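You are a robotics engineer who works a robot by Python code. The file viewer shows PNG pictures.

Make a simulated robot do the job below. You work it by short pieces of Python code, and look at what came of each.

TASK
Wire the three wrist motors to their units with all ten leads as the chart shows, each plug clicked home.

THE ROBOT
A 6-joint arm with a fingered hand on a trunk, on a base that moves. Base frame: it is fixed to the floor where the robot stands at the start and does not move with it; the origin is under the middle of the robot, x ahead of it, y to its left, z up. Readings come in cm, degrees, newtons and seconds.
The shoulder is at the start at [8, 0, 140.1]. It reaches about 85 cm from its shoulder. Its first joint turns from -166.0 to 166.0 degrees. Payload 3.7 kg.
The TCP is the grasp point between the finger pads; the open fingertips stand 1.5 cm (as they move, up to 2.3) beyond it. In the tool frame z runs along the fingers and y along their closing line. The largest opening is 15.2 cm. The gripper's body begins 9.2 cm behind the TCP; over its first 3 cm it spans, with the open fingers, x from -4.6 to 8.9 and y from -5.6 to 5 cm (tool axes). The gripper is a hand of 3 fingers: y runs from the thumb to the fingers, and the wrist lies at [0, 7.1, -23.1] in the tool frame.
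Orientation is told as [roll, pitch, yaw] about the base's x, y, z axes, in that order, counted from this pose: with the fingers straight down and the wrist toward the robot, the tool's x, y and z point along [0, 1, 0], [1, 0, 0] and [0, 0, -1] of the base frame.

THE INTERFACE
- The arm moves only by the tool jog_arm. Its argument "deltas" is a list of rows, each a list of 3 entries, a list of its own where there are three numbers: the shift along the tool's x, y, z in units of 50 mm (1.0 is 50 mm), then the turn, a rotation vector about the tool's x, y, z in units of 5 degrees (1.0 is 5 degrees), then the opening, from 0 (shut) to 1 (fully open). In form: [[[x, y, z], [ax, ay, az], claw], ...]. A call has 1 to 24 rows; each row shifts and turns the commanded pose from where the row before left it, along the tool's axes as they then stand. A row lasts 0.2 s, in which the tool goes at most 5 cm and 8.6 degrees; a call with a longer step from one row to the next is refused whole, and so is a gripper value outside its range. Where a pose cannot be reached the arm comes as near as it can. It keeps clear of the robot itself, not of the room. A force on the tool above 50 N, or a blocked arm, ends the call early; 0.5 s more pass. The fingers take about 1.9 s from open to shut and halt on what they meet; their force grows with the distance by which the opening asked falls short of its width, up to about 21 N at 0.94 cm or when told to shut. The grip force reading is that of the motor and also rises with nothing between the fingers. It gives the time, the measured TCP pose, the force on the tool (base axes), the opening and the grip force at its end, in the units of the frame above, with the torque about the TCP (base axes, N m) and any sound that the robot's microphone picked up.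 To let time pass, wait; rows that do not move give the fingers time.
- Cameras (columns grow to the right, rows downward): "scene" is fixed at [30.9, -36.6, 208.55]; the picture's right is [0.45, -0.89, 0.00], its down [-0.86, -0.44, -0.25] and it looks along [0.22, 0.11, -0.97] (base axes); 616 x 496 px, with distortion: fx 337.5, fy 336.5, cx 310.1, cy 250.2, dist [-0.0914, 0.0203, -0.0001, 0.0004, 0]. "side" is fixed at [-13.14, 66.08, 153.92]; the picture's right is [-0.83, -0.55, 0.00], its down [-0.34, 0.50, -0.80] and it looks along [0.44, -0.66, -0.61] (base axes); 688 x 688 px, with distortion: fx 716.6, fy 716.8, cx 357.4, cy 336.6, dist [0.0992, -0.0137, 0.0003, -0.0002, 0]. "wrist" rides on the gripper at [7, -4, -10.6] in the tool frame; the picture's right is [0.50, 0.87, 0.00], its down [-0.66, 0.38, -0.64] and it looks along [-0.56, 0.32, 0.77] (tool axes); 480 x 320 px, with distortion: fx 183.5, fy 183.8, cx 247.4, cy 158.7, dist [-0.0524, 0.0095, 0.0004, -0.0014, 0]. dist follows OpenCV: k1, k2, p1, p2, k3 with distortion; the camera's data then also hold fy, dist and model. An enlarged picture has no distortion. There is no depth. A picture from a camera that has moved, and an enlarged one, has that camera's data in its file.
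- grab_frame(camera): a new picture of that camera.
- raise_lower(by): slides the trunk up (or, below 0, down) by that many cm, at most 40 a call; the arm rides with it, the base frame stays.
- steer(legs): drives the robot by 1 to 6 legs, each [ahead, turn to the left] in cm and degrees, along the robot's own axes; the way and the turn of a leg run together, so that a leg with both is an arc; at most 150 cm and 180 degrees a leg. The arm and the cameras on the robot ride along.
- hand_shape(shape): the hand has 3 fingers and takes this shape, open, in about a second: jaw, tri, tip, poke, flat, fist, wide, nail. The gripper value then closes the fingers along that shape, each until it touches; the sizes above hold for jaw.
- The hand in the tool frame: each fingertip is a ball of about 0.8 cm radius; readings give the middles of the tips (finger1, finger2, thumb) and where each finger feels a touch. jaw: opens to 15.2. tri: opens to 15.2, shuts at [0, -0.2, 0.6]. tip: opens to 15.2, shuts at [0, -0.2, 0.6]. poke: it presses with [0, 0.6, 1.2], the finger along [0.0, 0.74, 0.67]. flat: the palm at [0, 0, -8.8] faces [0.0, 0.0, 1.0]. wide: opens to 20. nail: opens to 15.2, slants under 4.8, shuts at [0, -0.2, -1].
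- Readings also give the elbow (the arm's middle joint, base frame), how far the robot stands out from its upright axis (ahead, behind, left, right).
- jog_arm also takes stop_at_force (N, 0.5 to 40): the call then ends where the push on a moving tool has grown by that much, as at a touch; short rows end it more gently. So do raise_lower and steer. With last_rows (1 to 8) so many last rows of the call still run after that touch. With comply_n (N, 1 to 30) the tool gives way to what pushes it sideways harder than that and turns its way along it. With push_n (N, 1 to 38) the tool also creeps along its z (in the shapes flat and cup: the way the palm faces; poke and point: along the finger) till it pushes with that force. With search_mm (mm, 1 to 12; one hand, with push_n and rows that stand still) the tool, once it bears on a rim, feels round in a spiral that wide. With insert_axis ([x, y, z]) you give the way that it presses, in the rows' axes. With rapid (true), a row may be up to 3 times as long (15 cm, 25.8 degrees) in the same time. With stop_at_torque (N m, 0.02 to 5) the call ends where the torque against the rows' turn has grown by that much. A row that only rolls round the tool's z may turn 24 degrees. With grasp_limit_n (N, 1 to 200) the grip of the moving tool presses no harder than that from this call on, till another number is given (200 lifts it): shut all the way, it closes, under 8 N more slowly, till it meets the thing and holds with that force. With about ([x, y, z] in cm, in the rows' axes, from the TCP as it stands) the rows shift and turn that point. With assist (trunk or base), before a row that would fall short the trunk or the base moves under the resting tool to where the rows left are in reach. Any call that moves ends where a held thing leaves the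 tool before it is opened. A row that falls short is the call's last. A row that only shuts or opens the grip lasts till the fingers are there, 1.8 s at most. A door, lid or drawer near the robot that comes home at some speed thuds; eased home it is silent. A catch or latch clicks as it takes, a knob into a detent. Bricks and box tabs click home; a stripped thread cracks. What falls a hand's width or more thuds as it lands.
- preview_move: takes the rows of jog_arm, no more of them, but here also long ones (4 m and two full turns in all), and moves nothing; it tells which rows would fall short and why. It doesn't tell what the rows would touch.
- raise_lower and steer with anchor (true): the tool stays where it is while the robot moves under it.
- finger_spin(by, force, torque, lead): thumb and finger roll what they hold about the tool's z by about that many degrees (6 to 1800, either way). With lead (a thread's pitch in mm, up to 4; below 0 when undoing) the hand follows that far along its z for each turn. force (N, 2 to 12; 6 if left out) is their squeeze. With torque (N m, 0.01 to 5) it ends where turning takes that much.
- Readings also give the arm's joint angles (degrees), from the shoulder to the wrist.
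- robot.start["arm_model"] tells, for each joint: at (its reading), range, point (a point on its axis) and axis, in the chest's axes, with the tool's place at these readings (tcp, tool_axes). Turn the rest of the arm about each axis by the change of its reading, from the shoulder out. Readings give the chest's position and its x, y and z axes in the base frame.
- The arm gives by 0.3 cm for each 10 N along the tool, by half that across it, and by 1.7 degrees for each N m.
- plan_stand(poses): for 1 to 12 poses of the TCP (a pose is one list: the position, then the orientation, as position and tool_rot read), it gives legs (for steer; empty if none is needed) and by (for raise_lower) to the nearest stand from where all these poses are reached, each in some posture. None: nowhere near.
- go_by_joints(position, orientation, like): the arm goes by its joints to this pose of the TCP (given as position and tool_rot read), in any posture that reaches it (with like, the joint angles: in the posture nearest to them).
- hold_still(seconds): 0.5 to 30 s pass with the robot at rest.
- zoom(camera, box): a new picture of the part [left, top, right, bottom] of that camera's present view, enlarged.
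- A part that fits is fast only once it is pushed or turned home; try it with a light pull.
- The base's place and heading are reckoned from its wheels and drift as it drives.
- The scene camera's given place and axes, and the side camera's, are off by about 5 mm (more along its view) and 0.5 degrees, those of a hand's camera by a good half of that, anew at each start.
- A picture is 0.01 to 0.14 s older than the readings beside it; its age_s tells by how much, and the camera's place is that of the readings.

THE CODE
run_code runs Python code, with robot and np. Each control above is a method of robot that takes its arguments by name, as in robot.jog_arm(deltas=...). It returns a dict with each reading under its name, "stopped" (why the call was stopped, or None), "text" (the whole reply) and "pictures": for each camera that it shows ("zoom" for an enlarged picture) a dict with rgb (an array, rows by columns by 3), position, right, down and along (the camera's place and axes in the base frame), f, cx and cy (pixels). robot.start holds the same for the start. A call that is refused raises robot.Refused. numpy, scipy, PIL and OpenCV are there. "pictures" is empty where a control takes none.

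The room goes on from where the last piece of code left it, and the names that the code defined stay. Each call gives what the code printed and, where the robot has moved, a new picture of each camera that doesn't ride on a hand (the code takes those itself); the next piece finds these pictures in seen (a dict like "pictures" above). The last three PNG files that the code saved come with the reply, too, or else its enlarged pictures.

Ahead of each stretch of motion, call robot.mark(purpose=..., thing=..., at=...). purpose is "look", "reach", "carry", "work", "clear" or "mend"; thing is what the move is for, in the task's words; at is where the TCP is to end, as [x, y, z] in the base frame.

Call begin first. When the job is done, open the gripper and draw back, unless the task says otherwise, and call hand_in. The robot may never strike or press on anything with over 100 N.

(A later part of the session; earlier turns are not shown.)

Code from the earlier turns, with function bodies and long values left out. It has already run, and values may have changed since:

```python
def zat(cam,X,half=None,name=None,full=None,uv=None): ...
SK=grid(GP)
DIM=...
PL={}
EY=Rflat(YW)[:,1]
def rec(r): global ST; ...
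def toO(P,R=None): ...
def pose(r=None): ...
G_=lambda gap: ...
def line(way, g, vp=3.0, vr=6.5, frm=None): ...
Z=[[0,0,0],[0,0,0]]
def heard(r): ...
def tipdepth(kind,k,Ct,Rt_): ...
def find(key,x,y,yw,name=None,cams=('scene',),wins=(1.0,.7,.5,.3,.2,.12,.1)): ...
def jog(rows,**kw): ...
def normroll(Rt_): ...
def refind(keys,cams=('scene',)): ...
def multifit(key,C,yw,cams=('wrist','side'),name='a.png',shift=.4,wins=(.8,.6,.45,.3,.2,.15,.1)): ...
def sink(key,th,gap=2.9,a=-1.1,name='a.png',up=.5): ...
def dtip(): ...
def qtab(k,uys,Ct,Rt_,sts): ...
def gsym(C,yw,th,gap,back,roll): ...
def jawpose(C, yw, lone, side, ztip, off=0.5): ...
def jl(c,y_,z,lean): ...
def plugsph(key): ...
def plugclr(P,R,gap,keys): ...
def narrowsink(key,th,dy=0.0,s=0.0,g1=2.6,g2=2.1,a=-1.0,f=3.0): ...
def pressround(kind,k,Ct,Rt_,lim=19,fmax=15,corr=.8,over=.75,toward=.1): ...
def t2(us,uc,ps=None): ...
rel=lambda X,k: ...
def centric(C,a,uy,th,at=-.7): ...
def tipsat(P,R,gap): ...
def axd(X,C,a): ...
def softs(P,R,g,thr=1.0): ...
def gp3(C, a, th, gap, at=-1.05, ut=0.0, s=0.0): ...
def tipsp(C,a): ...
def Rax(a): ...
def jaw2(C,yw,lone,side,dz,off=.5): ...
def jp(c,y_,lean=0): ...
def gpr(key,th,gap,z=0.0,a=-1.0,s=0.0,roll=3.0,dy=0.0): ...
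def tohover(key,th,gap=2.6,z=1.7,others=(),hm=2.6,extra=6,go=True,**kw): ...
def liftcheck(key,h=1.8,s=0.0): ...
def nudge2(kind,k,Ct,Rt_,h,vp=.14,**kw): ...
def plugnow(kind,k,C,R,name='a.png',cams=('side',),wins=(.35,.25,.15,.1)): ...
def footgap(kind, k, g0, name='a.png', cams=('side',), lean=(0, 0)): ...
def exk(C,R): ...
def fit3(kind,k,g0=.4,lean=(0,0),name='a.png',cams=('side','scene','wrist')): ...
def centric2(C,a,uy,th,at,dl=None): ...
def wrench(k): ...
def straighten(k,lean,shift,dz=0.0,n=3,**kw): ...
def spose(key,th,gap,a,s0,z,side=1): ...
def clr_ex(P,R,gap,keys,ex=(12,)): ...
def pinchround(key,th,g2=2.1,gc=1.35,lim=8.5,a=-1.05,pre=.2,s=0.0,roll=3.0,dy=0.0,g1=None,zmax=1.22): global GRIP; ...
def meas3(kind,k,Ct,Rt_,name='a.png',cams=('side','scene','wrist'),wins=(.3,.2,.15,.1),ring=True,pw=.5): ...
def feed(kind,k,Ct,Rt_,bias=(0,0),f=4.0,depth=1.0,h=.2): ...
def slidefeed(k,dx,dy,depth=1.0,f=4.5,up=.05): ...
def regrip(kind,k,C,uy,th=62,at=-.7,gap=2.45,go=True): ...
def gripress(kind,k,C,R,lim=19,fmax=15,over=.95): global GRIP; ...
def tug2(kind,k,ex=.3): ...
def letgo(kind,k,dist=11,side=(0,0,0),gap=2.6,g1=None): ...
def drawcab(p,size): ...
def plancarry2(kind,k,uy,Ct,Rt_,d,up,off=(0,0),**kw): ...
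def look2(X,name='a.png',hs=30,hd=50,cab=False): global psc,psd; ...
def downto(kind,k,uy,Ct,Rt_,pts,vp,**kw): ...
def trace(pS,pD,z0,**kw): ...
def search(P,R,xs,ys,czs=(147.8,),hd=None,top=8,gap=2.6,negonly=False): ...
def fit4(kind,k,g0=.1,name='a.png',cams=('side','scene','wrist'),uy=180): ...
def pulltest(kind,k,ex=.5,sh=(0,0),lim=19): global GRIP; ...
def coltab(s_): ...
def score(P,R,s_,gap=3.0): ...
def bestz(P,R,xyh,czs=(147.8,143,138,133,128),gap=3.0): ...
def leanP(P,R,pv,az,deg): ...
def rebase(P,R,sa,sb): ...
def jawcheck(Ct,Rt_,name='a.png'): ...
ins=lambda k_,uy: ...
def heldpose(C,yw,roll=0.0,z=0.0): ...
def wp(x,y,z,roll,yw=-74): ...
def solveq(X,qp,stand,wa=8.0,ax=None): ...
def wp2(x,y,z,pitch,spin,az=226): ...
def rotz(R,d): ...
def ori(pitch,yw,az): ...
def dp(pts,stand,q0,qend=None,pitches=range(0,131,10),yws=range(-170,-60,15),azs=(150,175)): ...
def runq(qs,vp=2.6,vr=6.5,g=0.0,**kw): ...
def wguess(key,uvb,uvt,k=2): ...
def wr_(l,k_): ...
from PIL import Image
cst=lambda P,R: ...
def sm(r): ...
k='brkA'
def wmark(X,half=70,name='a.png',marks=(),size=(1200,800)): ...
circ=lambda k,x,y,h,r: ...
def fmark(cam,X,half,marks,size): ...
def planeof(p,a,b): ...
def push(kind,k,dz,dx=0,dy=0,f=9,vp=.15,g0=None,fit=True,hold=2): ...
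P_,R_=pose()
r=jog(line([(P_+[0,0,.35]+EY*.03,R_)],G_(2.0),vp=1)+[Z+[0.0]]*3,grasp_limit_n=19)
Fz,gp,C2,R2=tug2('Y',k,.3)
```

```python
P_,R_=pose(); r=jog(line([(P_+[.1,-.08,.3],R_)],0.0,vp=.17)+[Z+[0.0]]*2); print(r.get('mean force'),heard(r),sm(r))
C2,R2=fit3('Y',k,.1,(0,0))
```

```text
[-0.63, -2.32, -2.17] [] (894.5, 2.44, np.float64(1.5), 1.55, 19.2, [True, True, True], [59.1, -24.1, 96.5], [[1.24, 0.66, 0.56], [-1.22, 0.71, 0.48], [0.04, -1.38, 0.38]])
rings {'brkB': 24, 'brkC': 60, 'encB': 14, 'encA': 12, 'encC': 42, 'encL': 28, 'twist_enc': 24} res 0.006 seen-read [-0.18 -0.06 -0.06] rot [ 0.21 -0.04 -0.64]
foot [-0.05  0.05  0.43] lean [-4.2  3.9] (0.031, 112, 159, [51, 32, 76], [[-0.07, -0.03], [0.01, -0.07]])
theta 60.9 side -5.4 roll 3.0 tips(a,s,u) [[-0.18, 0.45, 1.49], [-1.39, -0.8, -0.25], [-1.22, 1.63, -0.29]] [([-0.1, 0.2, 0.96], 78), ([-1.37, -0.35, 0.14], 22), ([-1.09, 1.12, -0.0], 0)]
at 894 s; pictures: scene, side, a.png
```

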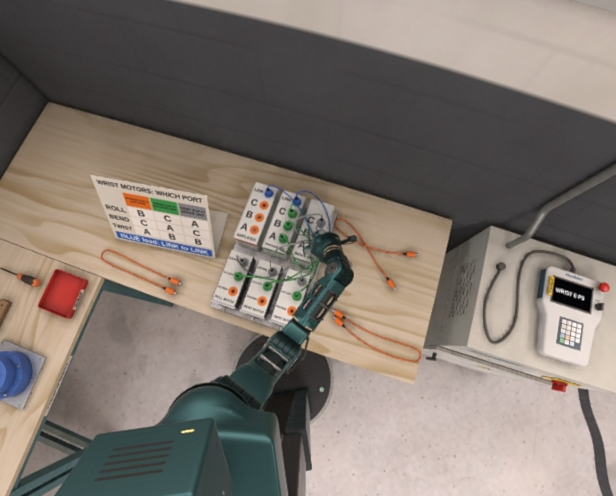

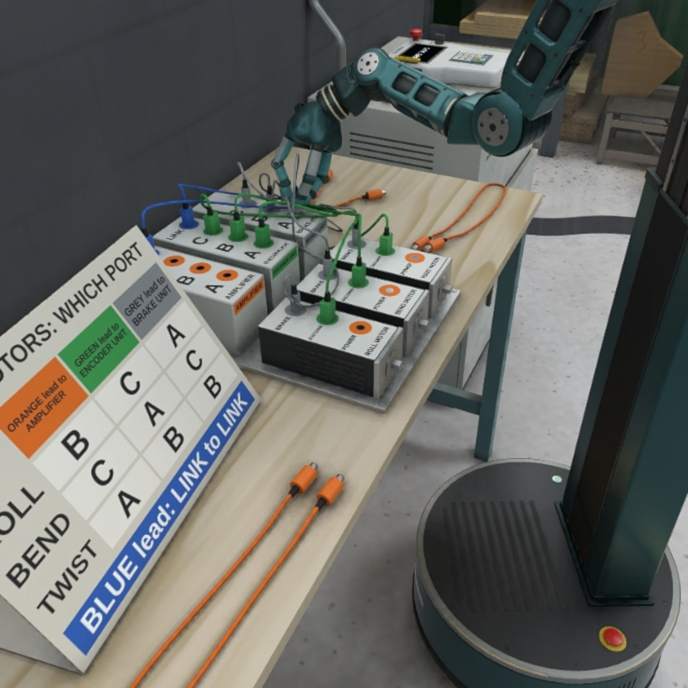

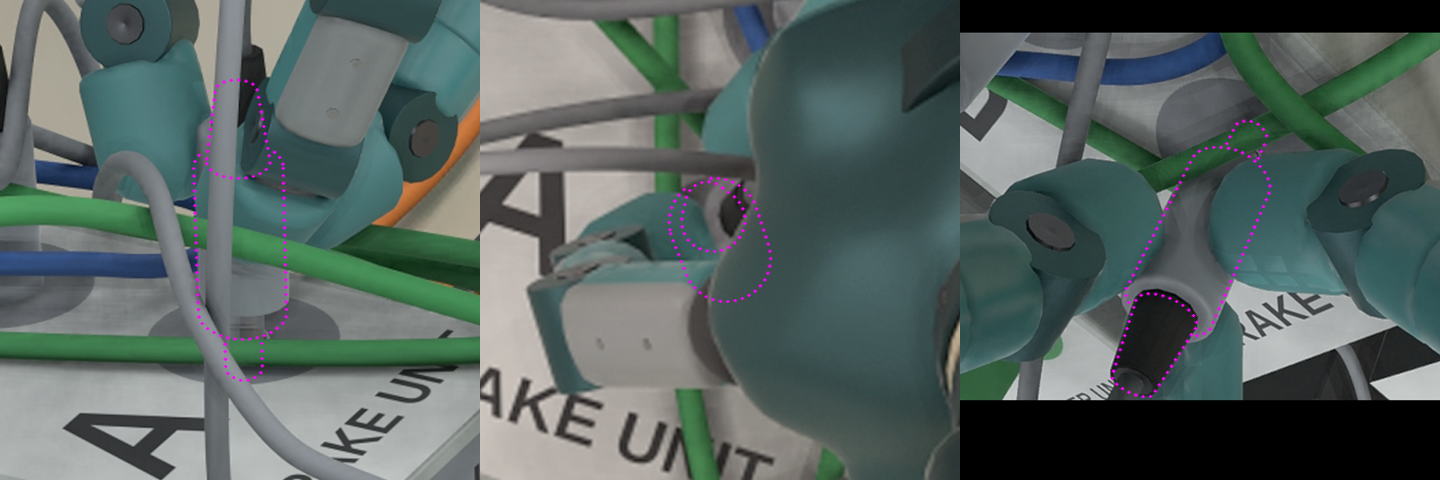

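```python
C2,R2=fit3('Y',k,.95,(0,-3)); P_,R_=pose(); Ct,Rt_=R_.T@(C2-P_),normroll(R_.T@R2)
g_=rel(C2+R2[:,0]*1.6,k)
mk3=[(circ(k,0,0,0,.78),(255,0,255)),(circ(k,*g_,.78),(255,255,0))]
Image.fromarray(np.hstack([fmark('wrist',SK[k]+[0,0,.6],36,mk3,600),fmark('side',SK[k]+[0,0,.6],14,mk3,600)])).save('b.png')
```

```text
rings {'brkB': 34, 'brkC': 60, 'encB': 12, 'encA': 12, 'encC': 43, 'encL': 27, 'twist_enc': 24} res 0.006 seen-read [ 0. -0.  0.] rot [ 0.21 -0.03 -0.64]
foot [-0.02 -0.07  0.72] lean [-0.9 -4.1] (0.016, 132, 157, [58, 28, 71], [[0.05, 0.0], [-0.05, 0.06]])
theta 67.3 side 0.4 roll -0.1 tips(a,s,u) [[-0.06, 0.13, 1.23], [-0.94, -1.15, -0.69], [-1.03, 1.29, -0.6]] [([0.09, -0.08, 0.69], 83), ([-1.01, -0.71, -0.28], -21), ([-0.88, 0.78, -0.33], -23)]
at 894 s; pictures: a.png, b.png
```

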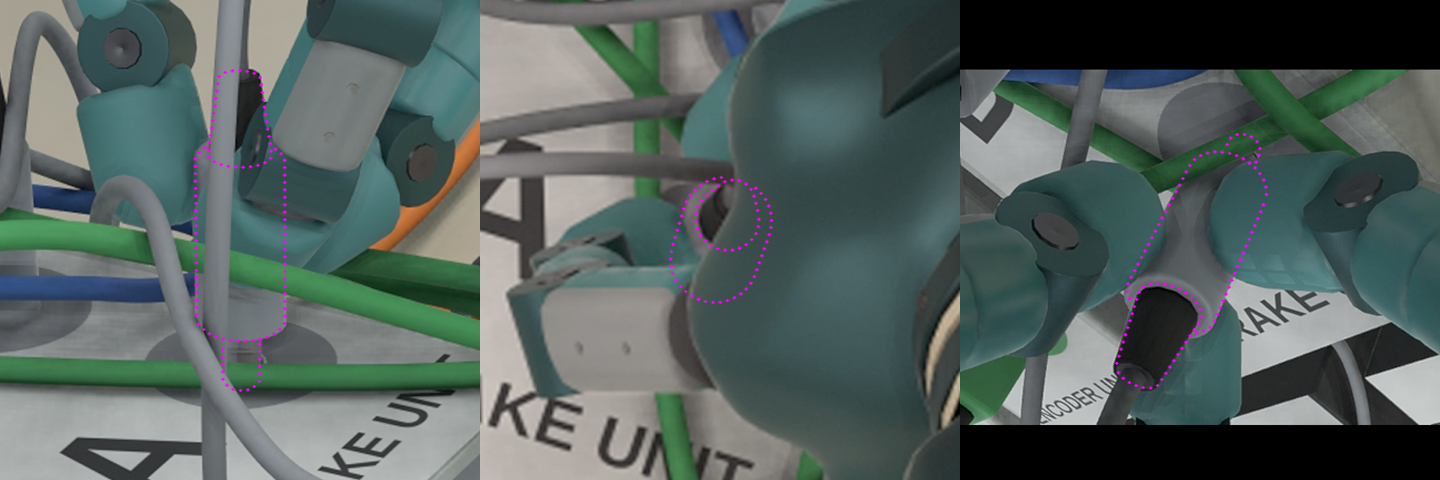

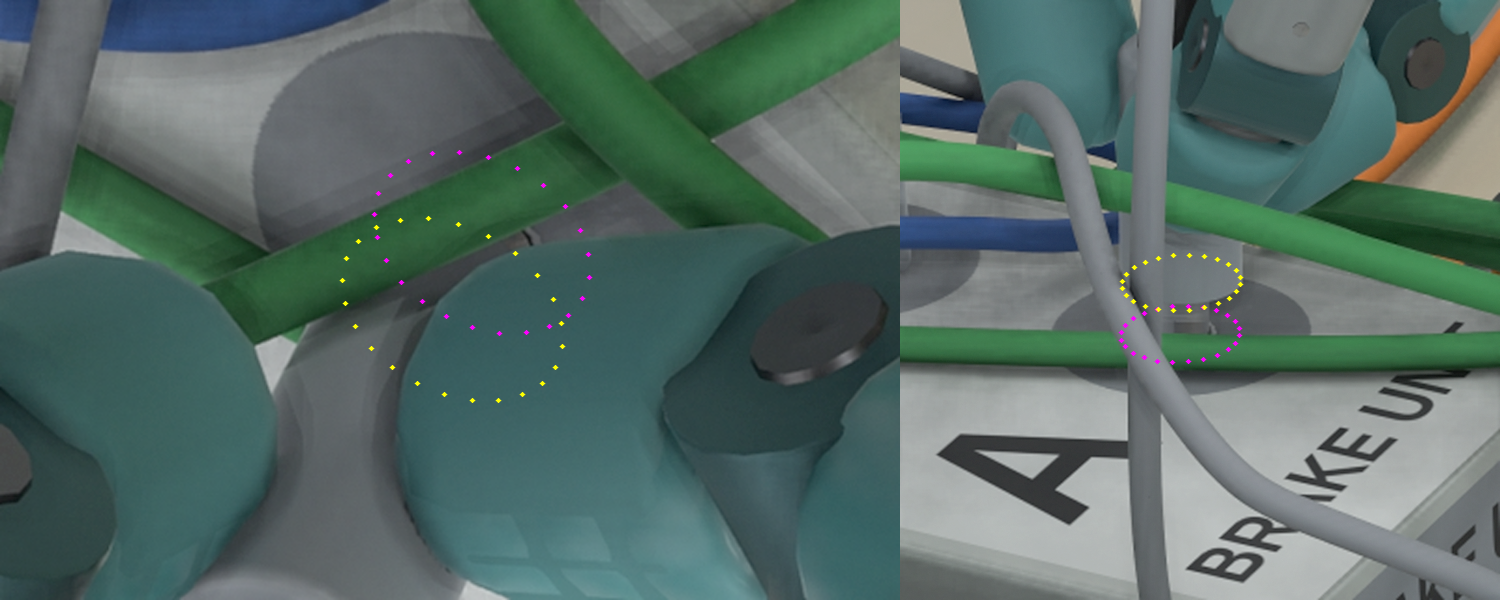

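```python
robot.mark(purpose='mend',thing='grey lead (brake unit port A)',at=toO(pose()[0]+[0,0,.7]).tolist())
r=straighten(k,(-.9,-4.1),(0,-.08),dz=.35,n=3); print(sm(r))
print(tipdepth('Y',k,Ct,Rt_))
```

```text
(array([-0.2,  0.1, -0.5]), array([ 3., -1., -2.])) ['heard: pop'] 12.9 2.44
(895.6, 2.44, np.float64(1.48), 1.55, 12.9, [True, True, True], [59.1, -23.9, 96.9], [[1.24, 0.66, 0.56], [-1.22, 0.71, 0.48], [0.04, -1.38, 0.38]])
[-0.06 -0.09  0.  ]
at 896 s; pictures: scene, side
```

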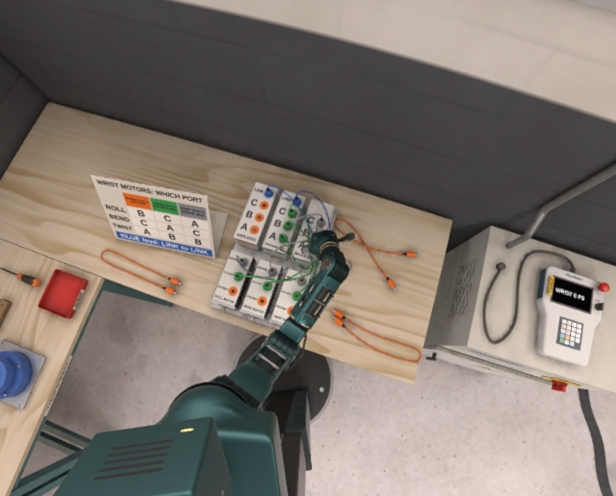

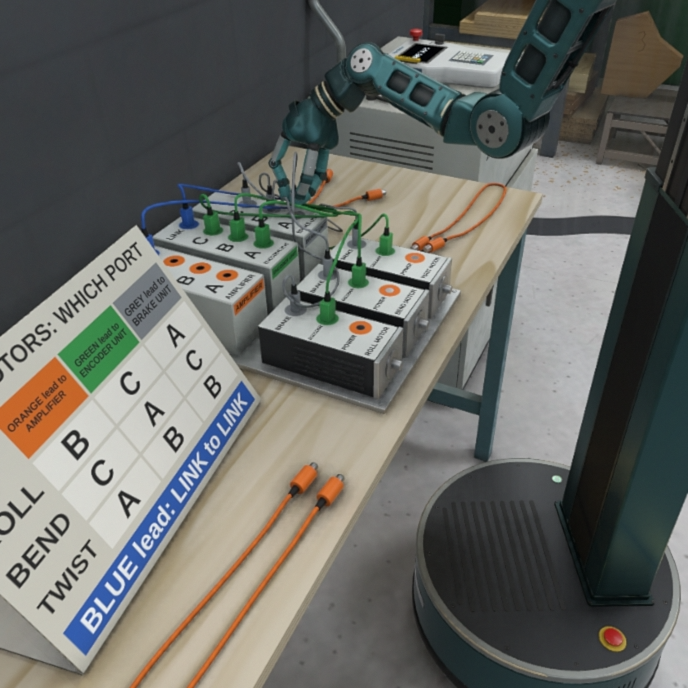

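```python
Ct,Rt_=meas3('Y',k,Ct,Rt_); P_,R_=pose(); C2=P_+R_@Ct; R2=R_@Rt_
g_=rel(C2+R2[:,0]*1.6,k); print(g_)
mk3=[(circ(k,0,0,0,.78),(255,0,255)),(circ(k,*g_,.78),(255,255,0))]
Image.fromarray(np.hstack([fmark('wrist',SK[k]+[0,0,.6],36,mk3,600),fmark('side',SK[k]+[0,0,.6],14,mk3,600)])).save('b.png')
Image.fromarray(fmark('scene',SK[k]+[0,0,.6],12,mk3,600)).save('c.png')
```

```text
rings {'brkB': 18, 'brkA': 8, 'brkC': 59, 'encB': 19, 'encC': 18, 'encL': 33, 'twist_enc': 23} res 0.006 seen-read [ 0.02  0.08 -0.11] rot [ 0.28  0.09 -0.63]
tip [-0.16  0.42 -0.01] lean [ 1.1 -4.7] (0.016, 127, 162, [63, 15, 84], [[-0.03, -0.01], [0.0, -0.02]])
theta 71.4 side 3.1 roll -1.0 tips(a,s,u) [[-0.09, 0.24, 1.4], [-0.77, -1.04, -0.59], [-0.98, 1.39, -0.47]]
[-0.14  0.33  1.14]
at 896 s; pictures: a.png, b.png, c.png
```

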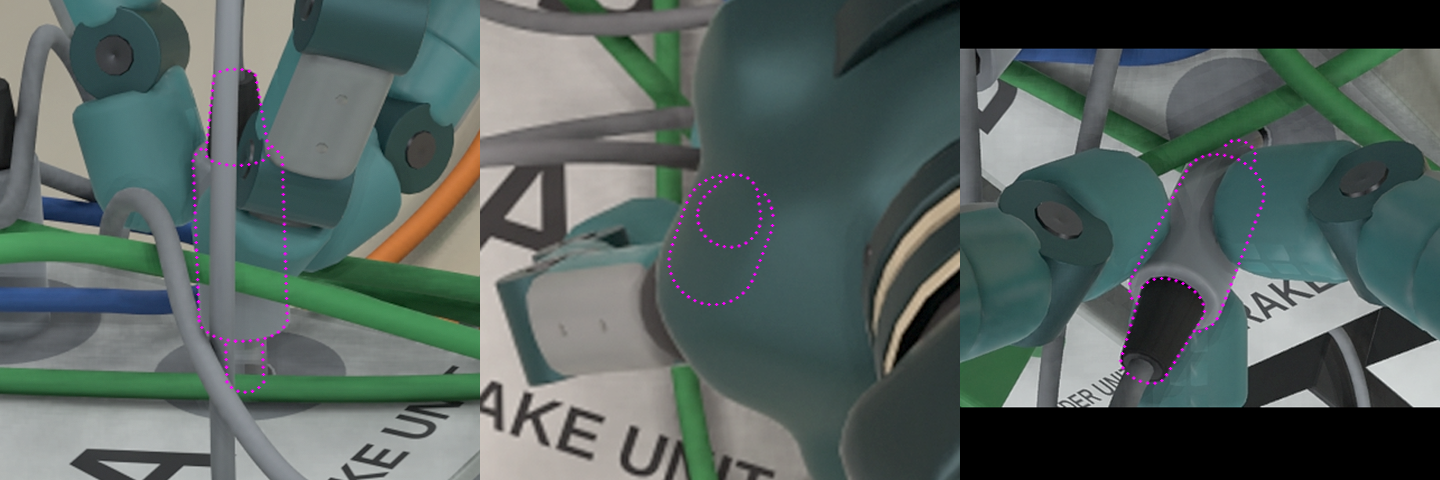

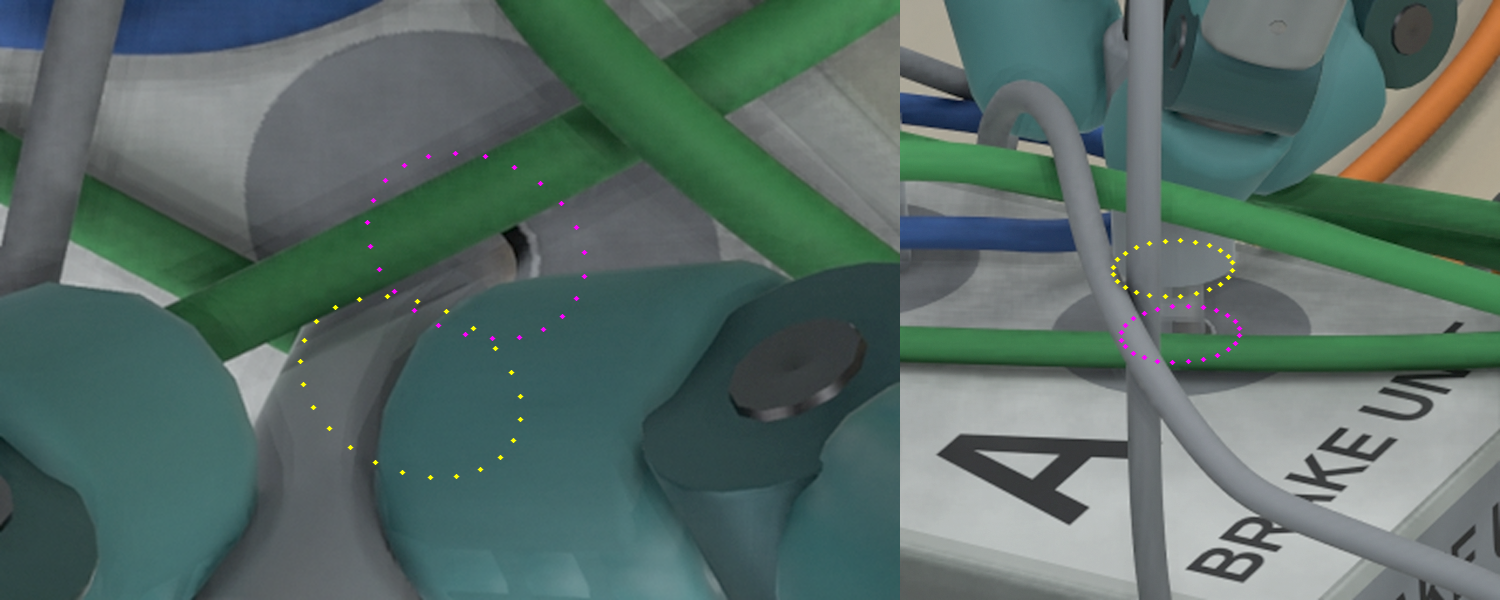

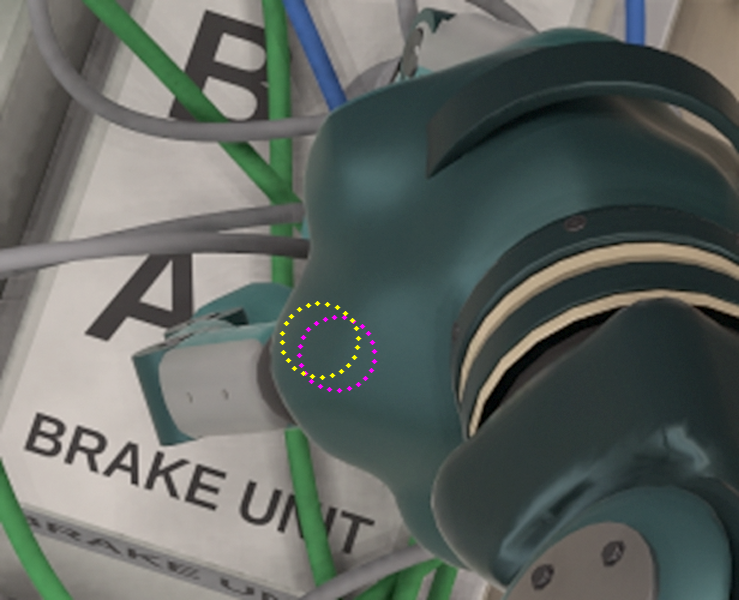

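```python
robot.mark(purpose='work',thing='grey lead (brake unit port A)',at=toO(pose()[0]-[0,0,1.2]).tolist())
C2,R2=push('Y',k,.72,0,0,f=5,g0=.45,vp=.15)
g_=rel(C2+R2[:,0]*1.6,k); mk3=[(circ(k,0,0,0,.78),(255,0,255)),(circ(k,*g_,.78),(255,255,0))]
Image.fromarray(np.hstack([fmark('wrist',SK[k]+[0,0,.6],36,mk3,600),fmark('side',SK[k]+[0,0,.6],14,mk3,600)])).save('b.png')
```

```text
push (array([-1.1, -1.9,  3.4]), array([ 0., -2.,  1.])) [] (897.3, 2.44, np.float64(1.4), 1.55, 19.1, [True, True, True], [59.1, -24.0, 96.4], [[1.12, 0.65, 0.33], [-1.22, 0.71, 0.48], [0.04, -1.38, 0.38]])
rings {'brkB': 18, 'brkC': 59, 'encB': 16, 'encA': 9, 'encC': 23, 'encL': 31, 'twist_enc': 22} res 0.006 seen-read [ 0.02 -0.05  0.08] rot [ 0.33  0.15 -0.52]
foot [-0.01  0.    0.56] lean [-1.1  0.3] (0.019, 103, 132, [57, 10, 65], [[-0.02, -0.02], [-0.0, -0.02]])
theta 67.5 side -0.6 roll 0.2 tips(a,s,u) [[-0.31, 0.17, 1.31], [-0.95, -1.05, -0.59], [-1.0, 1.39, -0.52]] [([-0.02, 0.02, 0.77], 88), ([-0.97, -0.55, -0.11], -12), ([-0.91, 0.84, -0.26], -17)]
at 897 s; pictures: scene, side, a.png, b.png
```

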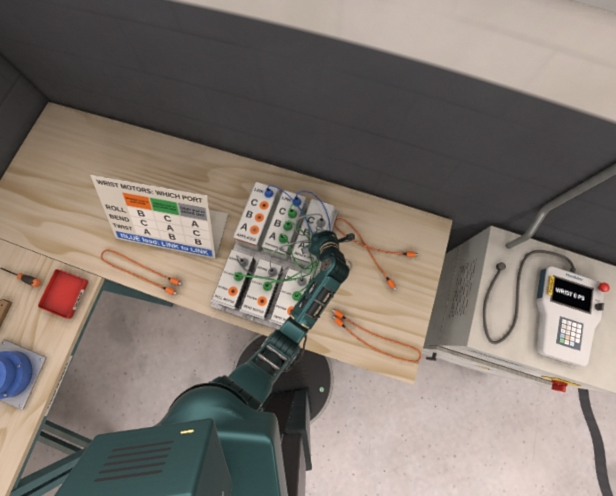

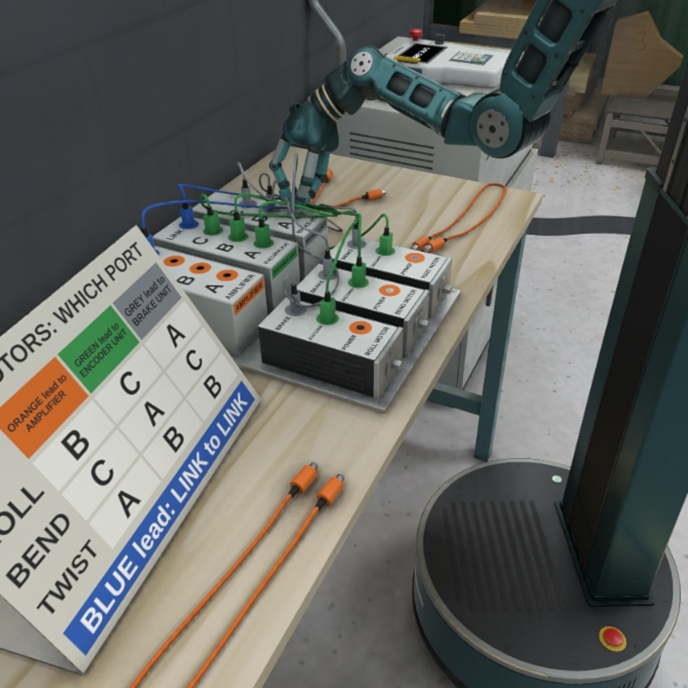

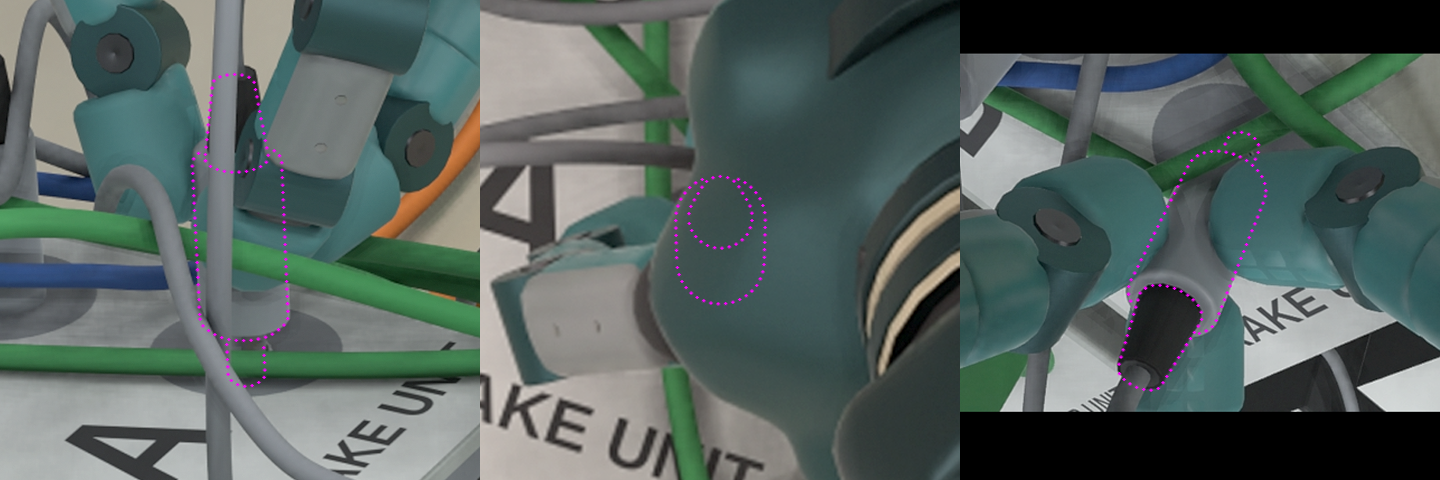

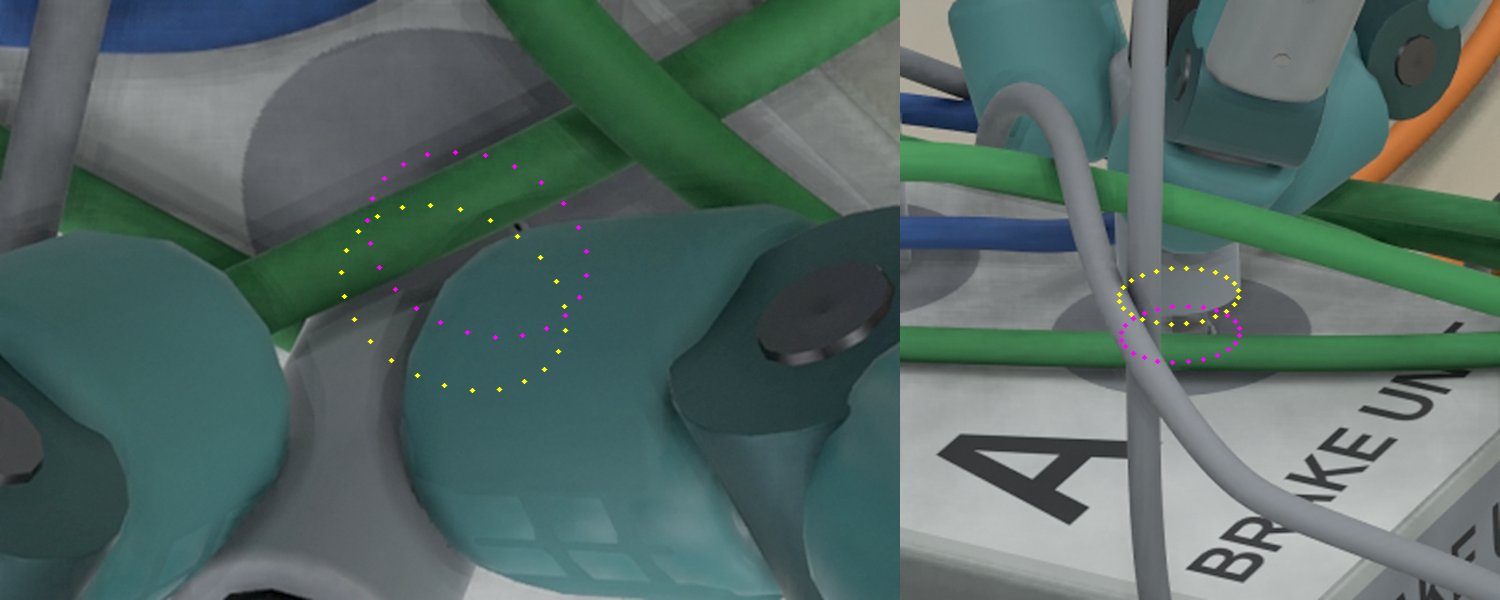

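```python
C2,R2=push('Y',k,1.35,-.05,-.05,f=13,g0=.05,vp=.15)
```

```text
push (array([-0.1, -0.6, 13.9]), array([-9.,  5.,  2.])) ['heard: snap'] (899.9, 2.45, np.float64(1.45), 1.56, 19.1, [True, True, True], [59.0, -24.0, 95.6], [[1.12, 0.65, 0.33], [-1.21, 0.73, 0.44], [0.04, -1.38, 0.38]])
rings {'brkB': 16, 'brkC': 59, 'encA': 14, 'encC': 44, 'encL': 31, 'twist_enc': 21} res 0.006 seen-read [0.06 0.02 0.01] rot [ 0.17  0.09 -0.72]
foot [-0.01 -0.02  0.14] lean [-0.3 -3.2] (0.02, 88, 123, [45, 12, 66], [[-0.09, -0.04], [0.03, -0.04]])
theta 70.2 side 1.8 roll -0.6 tips(a,s,u) [[-0.09, 0.06, 1.25], [-0.62, -1.17, -0.66], [-0.74, 1.28, -0.59]] [([0.26, -0.06, 0.74], 85), ([-0.62, -0.7, -0.31], -23), ([-0.63, 0.74, -0.39], -28)]
at 900 s; pictures: scene, side, a.png
```

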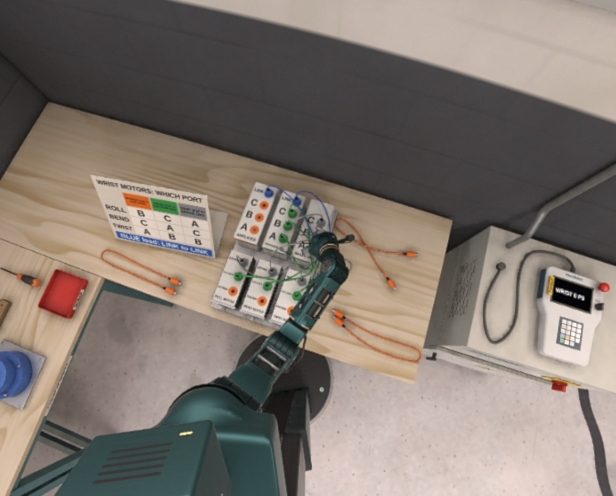

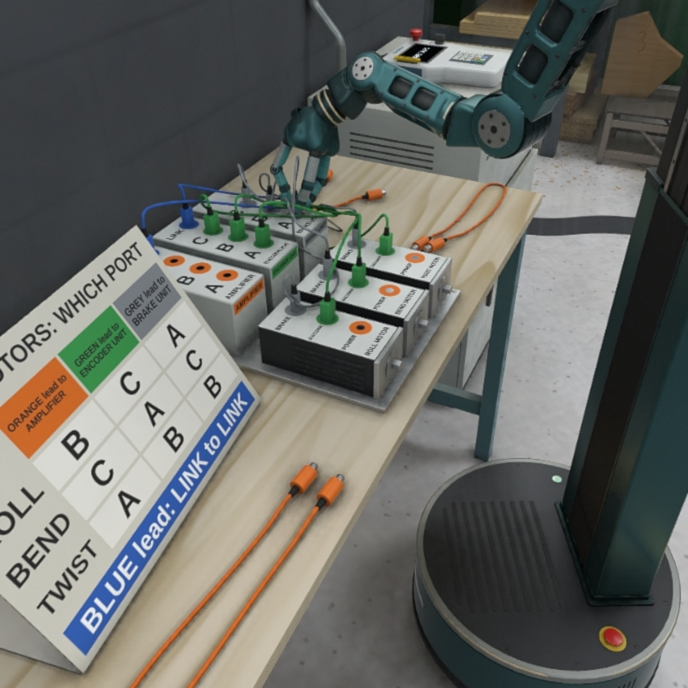

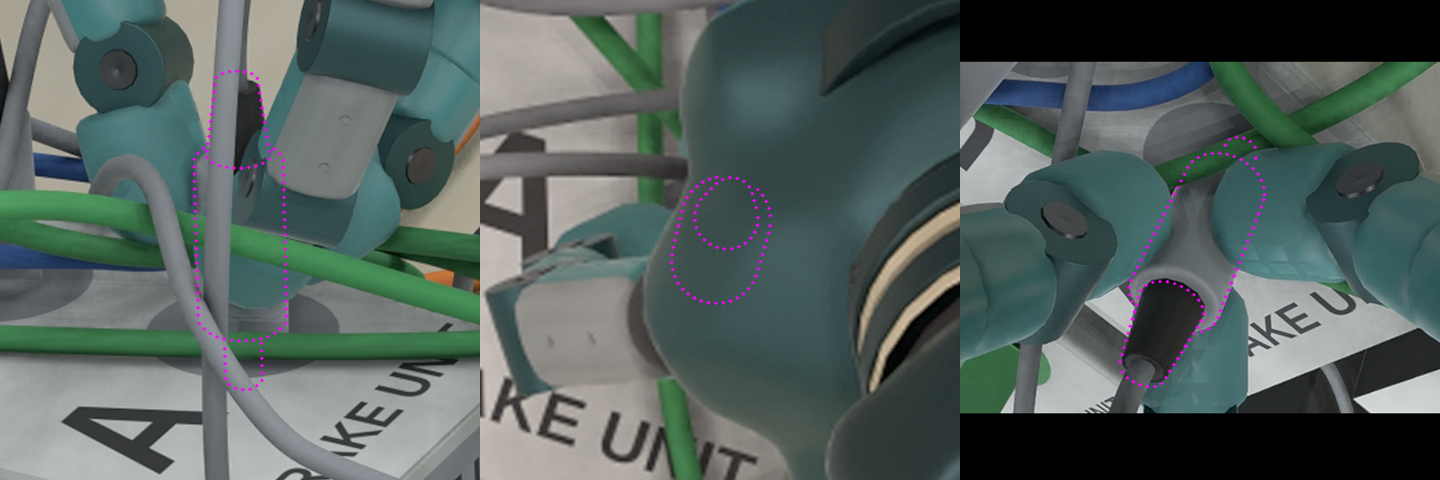

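```python
P_,R_=pose(); r=jog(line([(P_+[0,0,.75],R_),(P_+[0,0,1.07],R_)],0.0,vp=[.3,.16])+[Z+[0.0]]*3); print(r.get('mean force'),heard(r),sm(r))
C2,R2=fit3('Y',k,.0,(0,0))
```

```text
[2.62, -0.07, -2.95] [] (901.6, 2.43, np.float64(1.51), 1.54, 18.9, [True, True, True], [59.0, -24.0, 95.7], [[1.12, 0.65, 0.33], [-1.14, 0.74, 0.54], [0.04, -1.38, 0.38]])
rings {'brkB': 18, 'brkC': 59, 'encA': 12, 'encC': 31, 'encL': 31, 'twist_enc': 21} res 0.006 seen-read [-0.03  0.06  0.05] rot [ 0.27  0.13 -0.68]
foot [-0.01 -0.05  0.25] lean [-0.4 -5.3] (0.02, 88, 113, [50, 0, 63], [[0.0, 0.0], [-0.01, 0.0]])
theta 72.6 side 1.9 roll -0.6 tips(a,s,u) [[-0.12, -0.03, 1.15], [-0.45, -1.23, -0.75], [-0.7, 1.18, -0.72]] [([0.1, -0.07, 0.57], 83), ([-0.67, -0.85, -0.41], -26), ([-0.63, 0.65, -0.53], -39)]
at 902 s; pictures: scene, side, a.png
```

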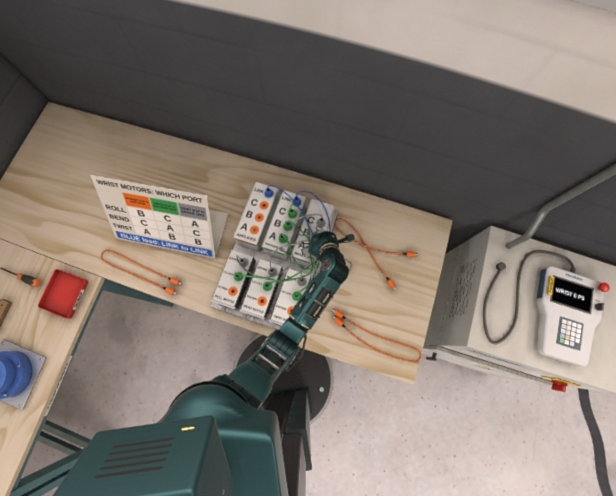

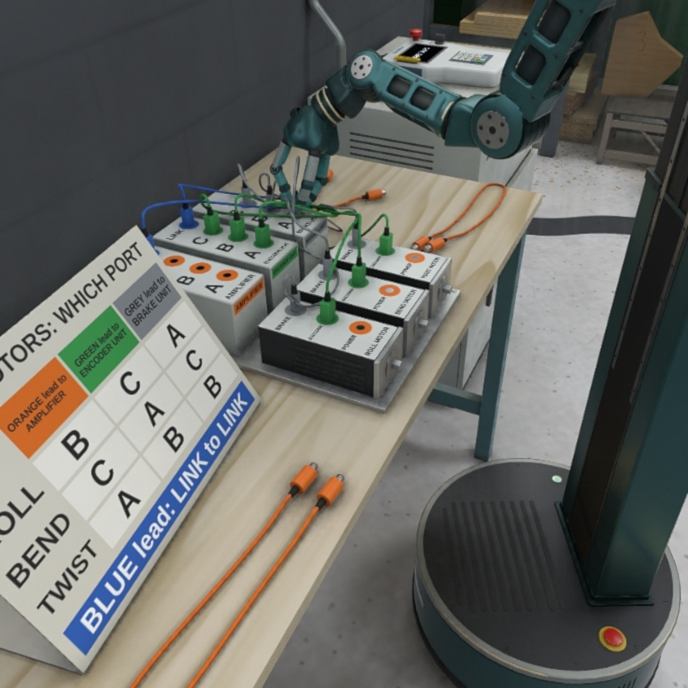

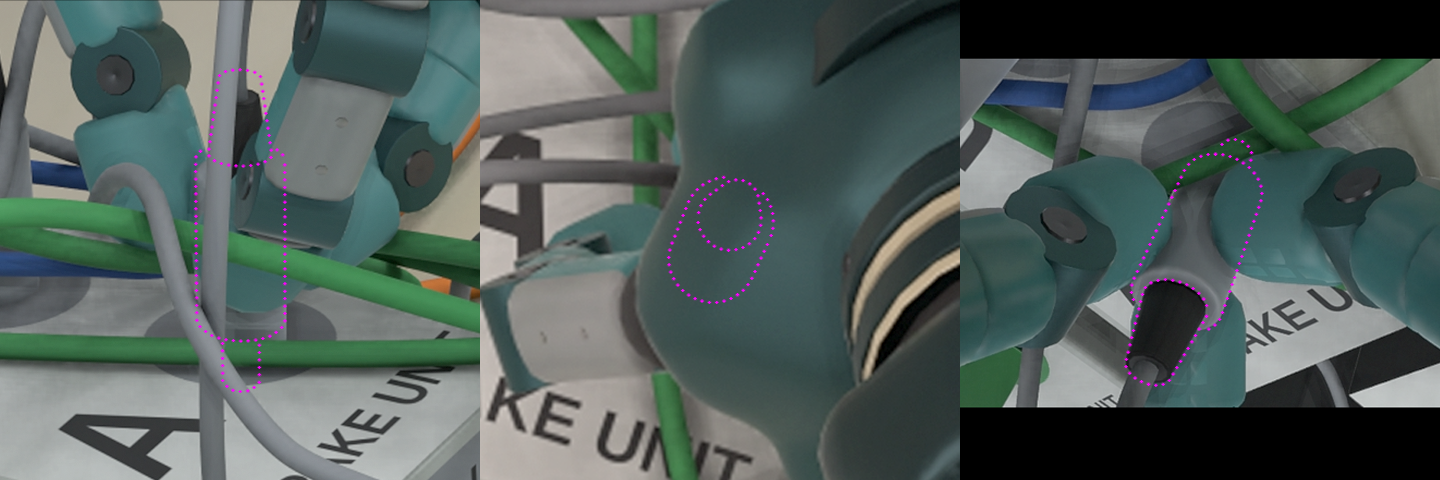

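```python
def bootmk(k,kind='Y'):
    D=DIM[kind]; return [(circ(k,0,0,D['L']+D['Lk'],D['k2']/2)[::3],(255,0,255)),(circ(k,0,0,0,D['W']/2),(255,255,0))]
i0=fmark('side',SK[k]+[0,0,2.4],22,bootmk(k),600)
P_,R_=pose(); r=jog(line([(P_+[.1,0,.2],R_)],0.0,vp=.12)+[Z+[0.0]]*3); print(r.get('mean force'),heard(r),sm(r))
i1=fmark('side',SK[k]+[0,0,2.4],22,bootmk(k),600); Image.fromarray(np.hstack([i0,i1])).save('a.png')
```

```text
[0.64, -0.65, -6.14] [] (902.7, 2.43, np.float64(1.47), 1.55, 18.9, [True, True, True], [59.1, -24.0, 95.7], [[1.27, 0.76, 0.53], [-1.14, 0.74, 0.54], [0.04, -1.38, 0.38]])
at 903 s; pictures: scene, side, a.png
```

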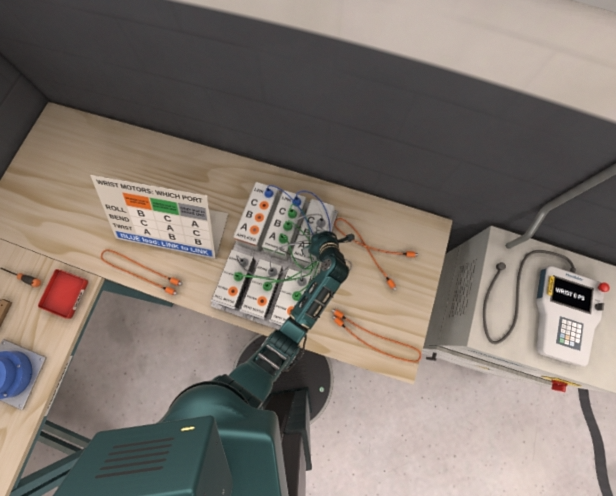

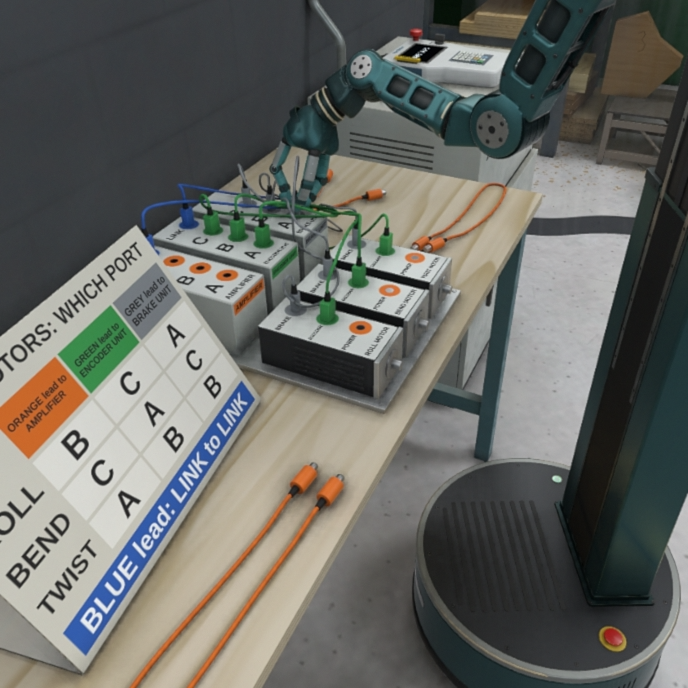

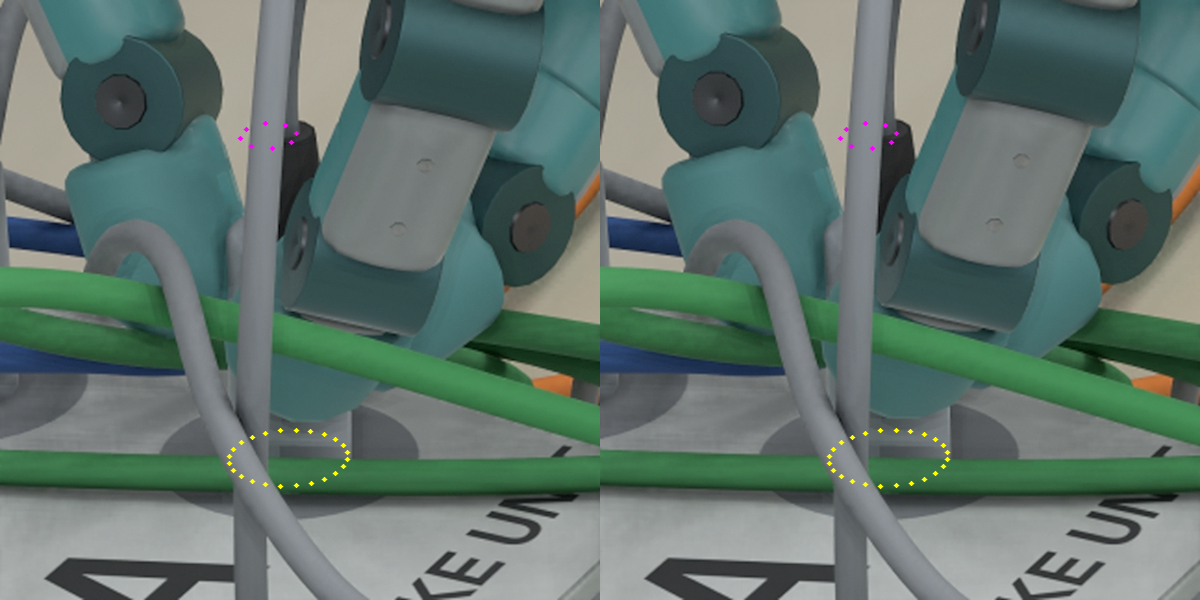

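```python
ims=[]
for key_,(x,y,yw) in {'O1b':(62.8,-55.2,-120),'O1a':(77.5,-57.5,-65),'O2b':(44.2,-42.3,87),'O2a':(41.7,-43.5,78),'O3a':(22.98,17.85,-86),'O3b':(26.95,18.09,-86)}.items():
    find(key_,x,y,yw,'t.png'); ims.append(np.array(Image.open('t.png'))); print(PL[key_])
Image.fromarray(np.vstack([np.hstack(ims[:3]),np.hstack(ims[3:])])).save('a.png')
p=zat('scene',np.array([58,-52,83]),half=80); Image.fromarray(p['rgb']).resize((1232,992),Image.LANCZOS).save('b.png'); import os; os.remove('t.png')
```

```text
O1b moved [ 0.2  -0.08  0.  ] yaw -120.0 -> -121.0 (0.021, 136, 164, [164], [])
('O', array([ 63.  , -55.28,  83.4 ]), -121.03705105248477)
O1a moved [-0.54  0.    0.  ] yaw -65.0 -> -66.6 (0.015, 142, 151, [151], [])
('O', array([ 76.96, -57.5 ,  83.4 ]), -66.64946228952586)
O2b moved [-0.27 -0.14  0.  ] yaw 87.0 -> 83.5 (0.018, 131, 155, [155], [])
('O', array([ 43.93, -42.44,  83.4 ]), 83.47515336542446)
O2a moved [-0.23 -0.2   0.  ] yaw 78.0 -> 73.4 (0.014, 137, 144, [144], [])
('O', array([ 41.47, -43.7 ,  83.4 ]), 73.38359402429893)
O3a moved [-0.02  0.04  0.  ] yaw -86.0 -> -85.8 (0.013, 129, 131, [131], [])
('O', array([22.96, 17.89, 83.4 ]), -85.75962216888189)
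O3b moved [-0.01  0.06  0.  ] yaw -86.0 -> -86.1 (0.012, 130, 139, [139], [])
('O', array([26.94, 18.15, 83.4 ]), -86.05020027025695)
at 903 s; pictures: a.png, b.png
```

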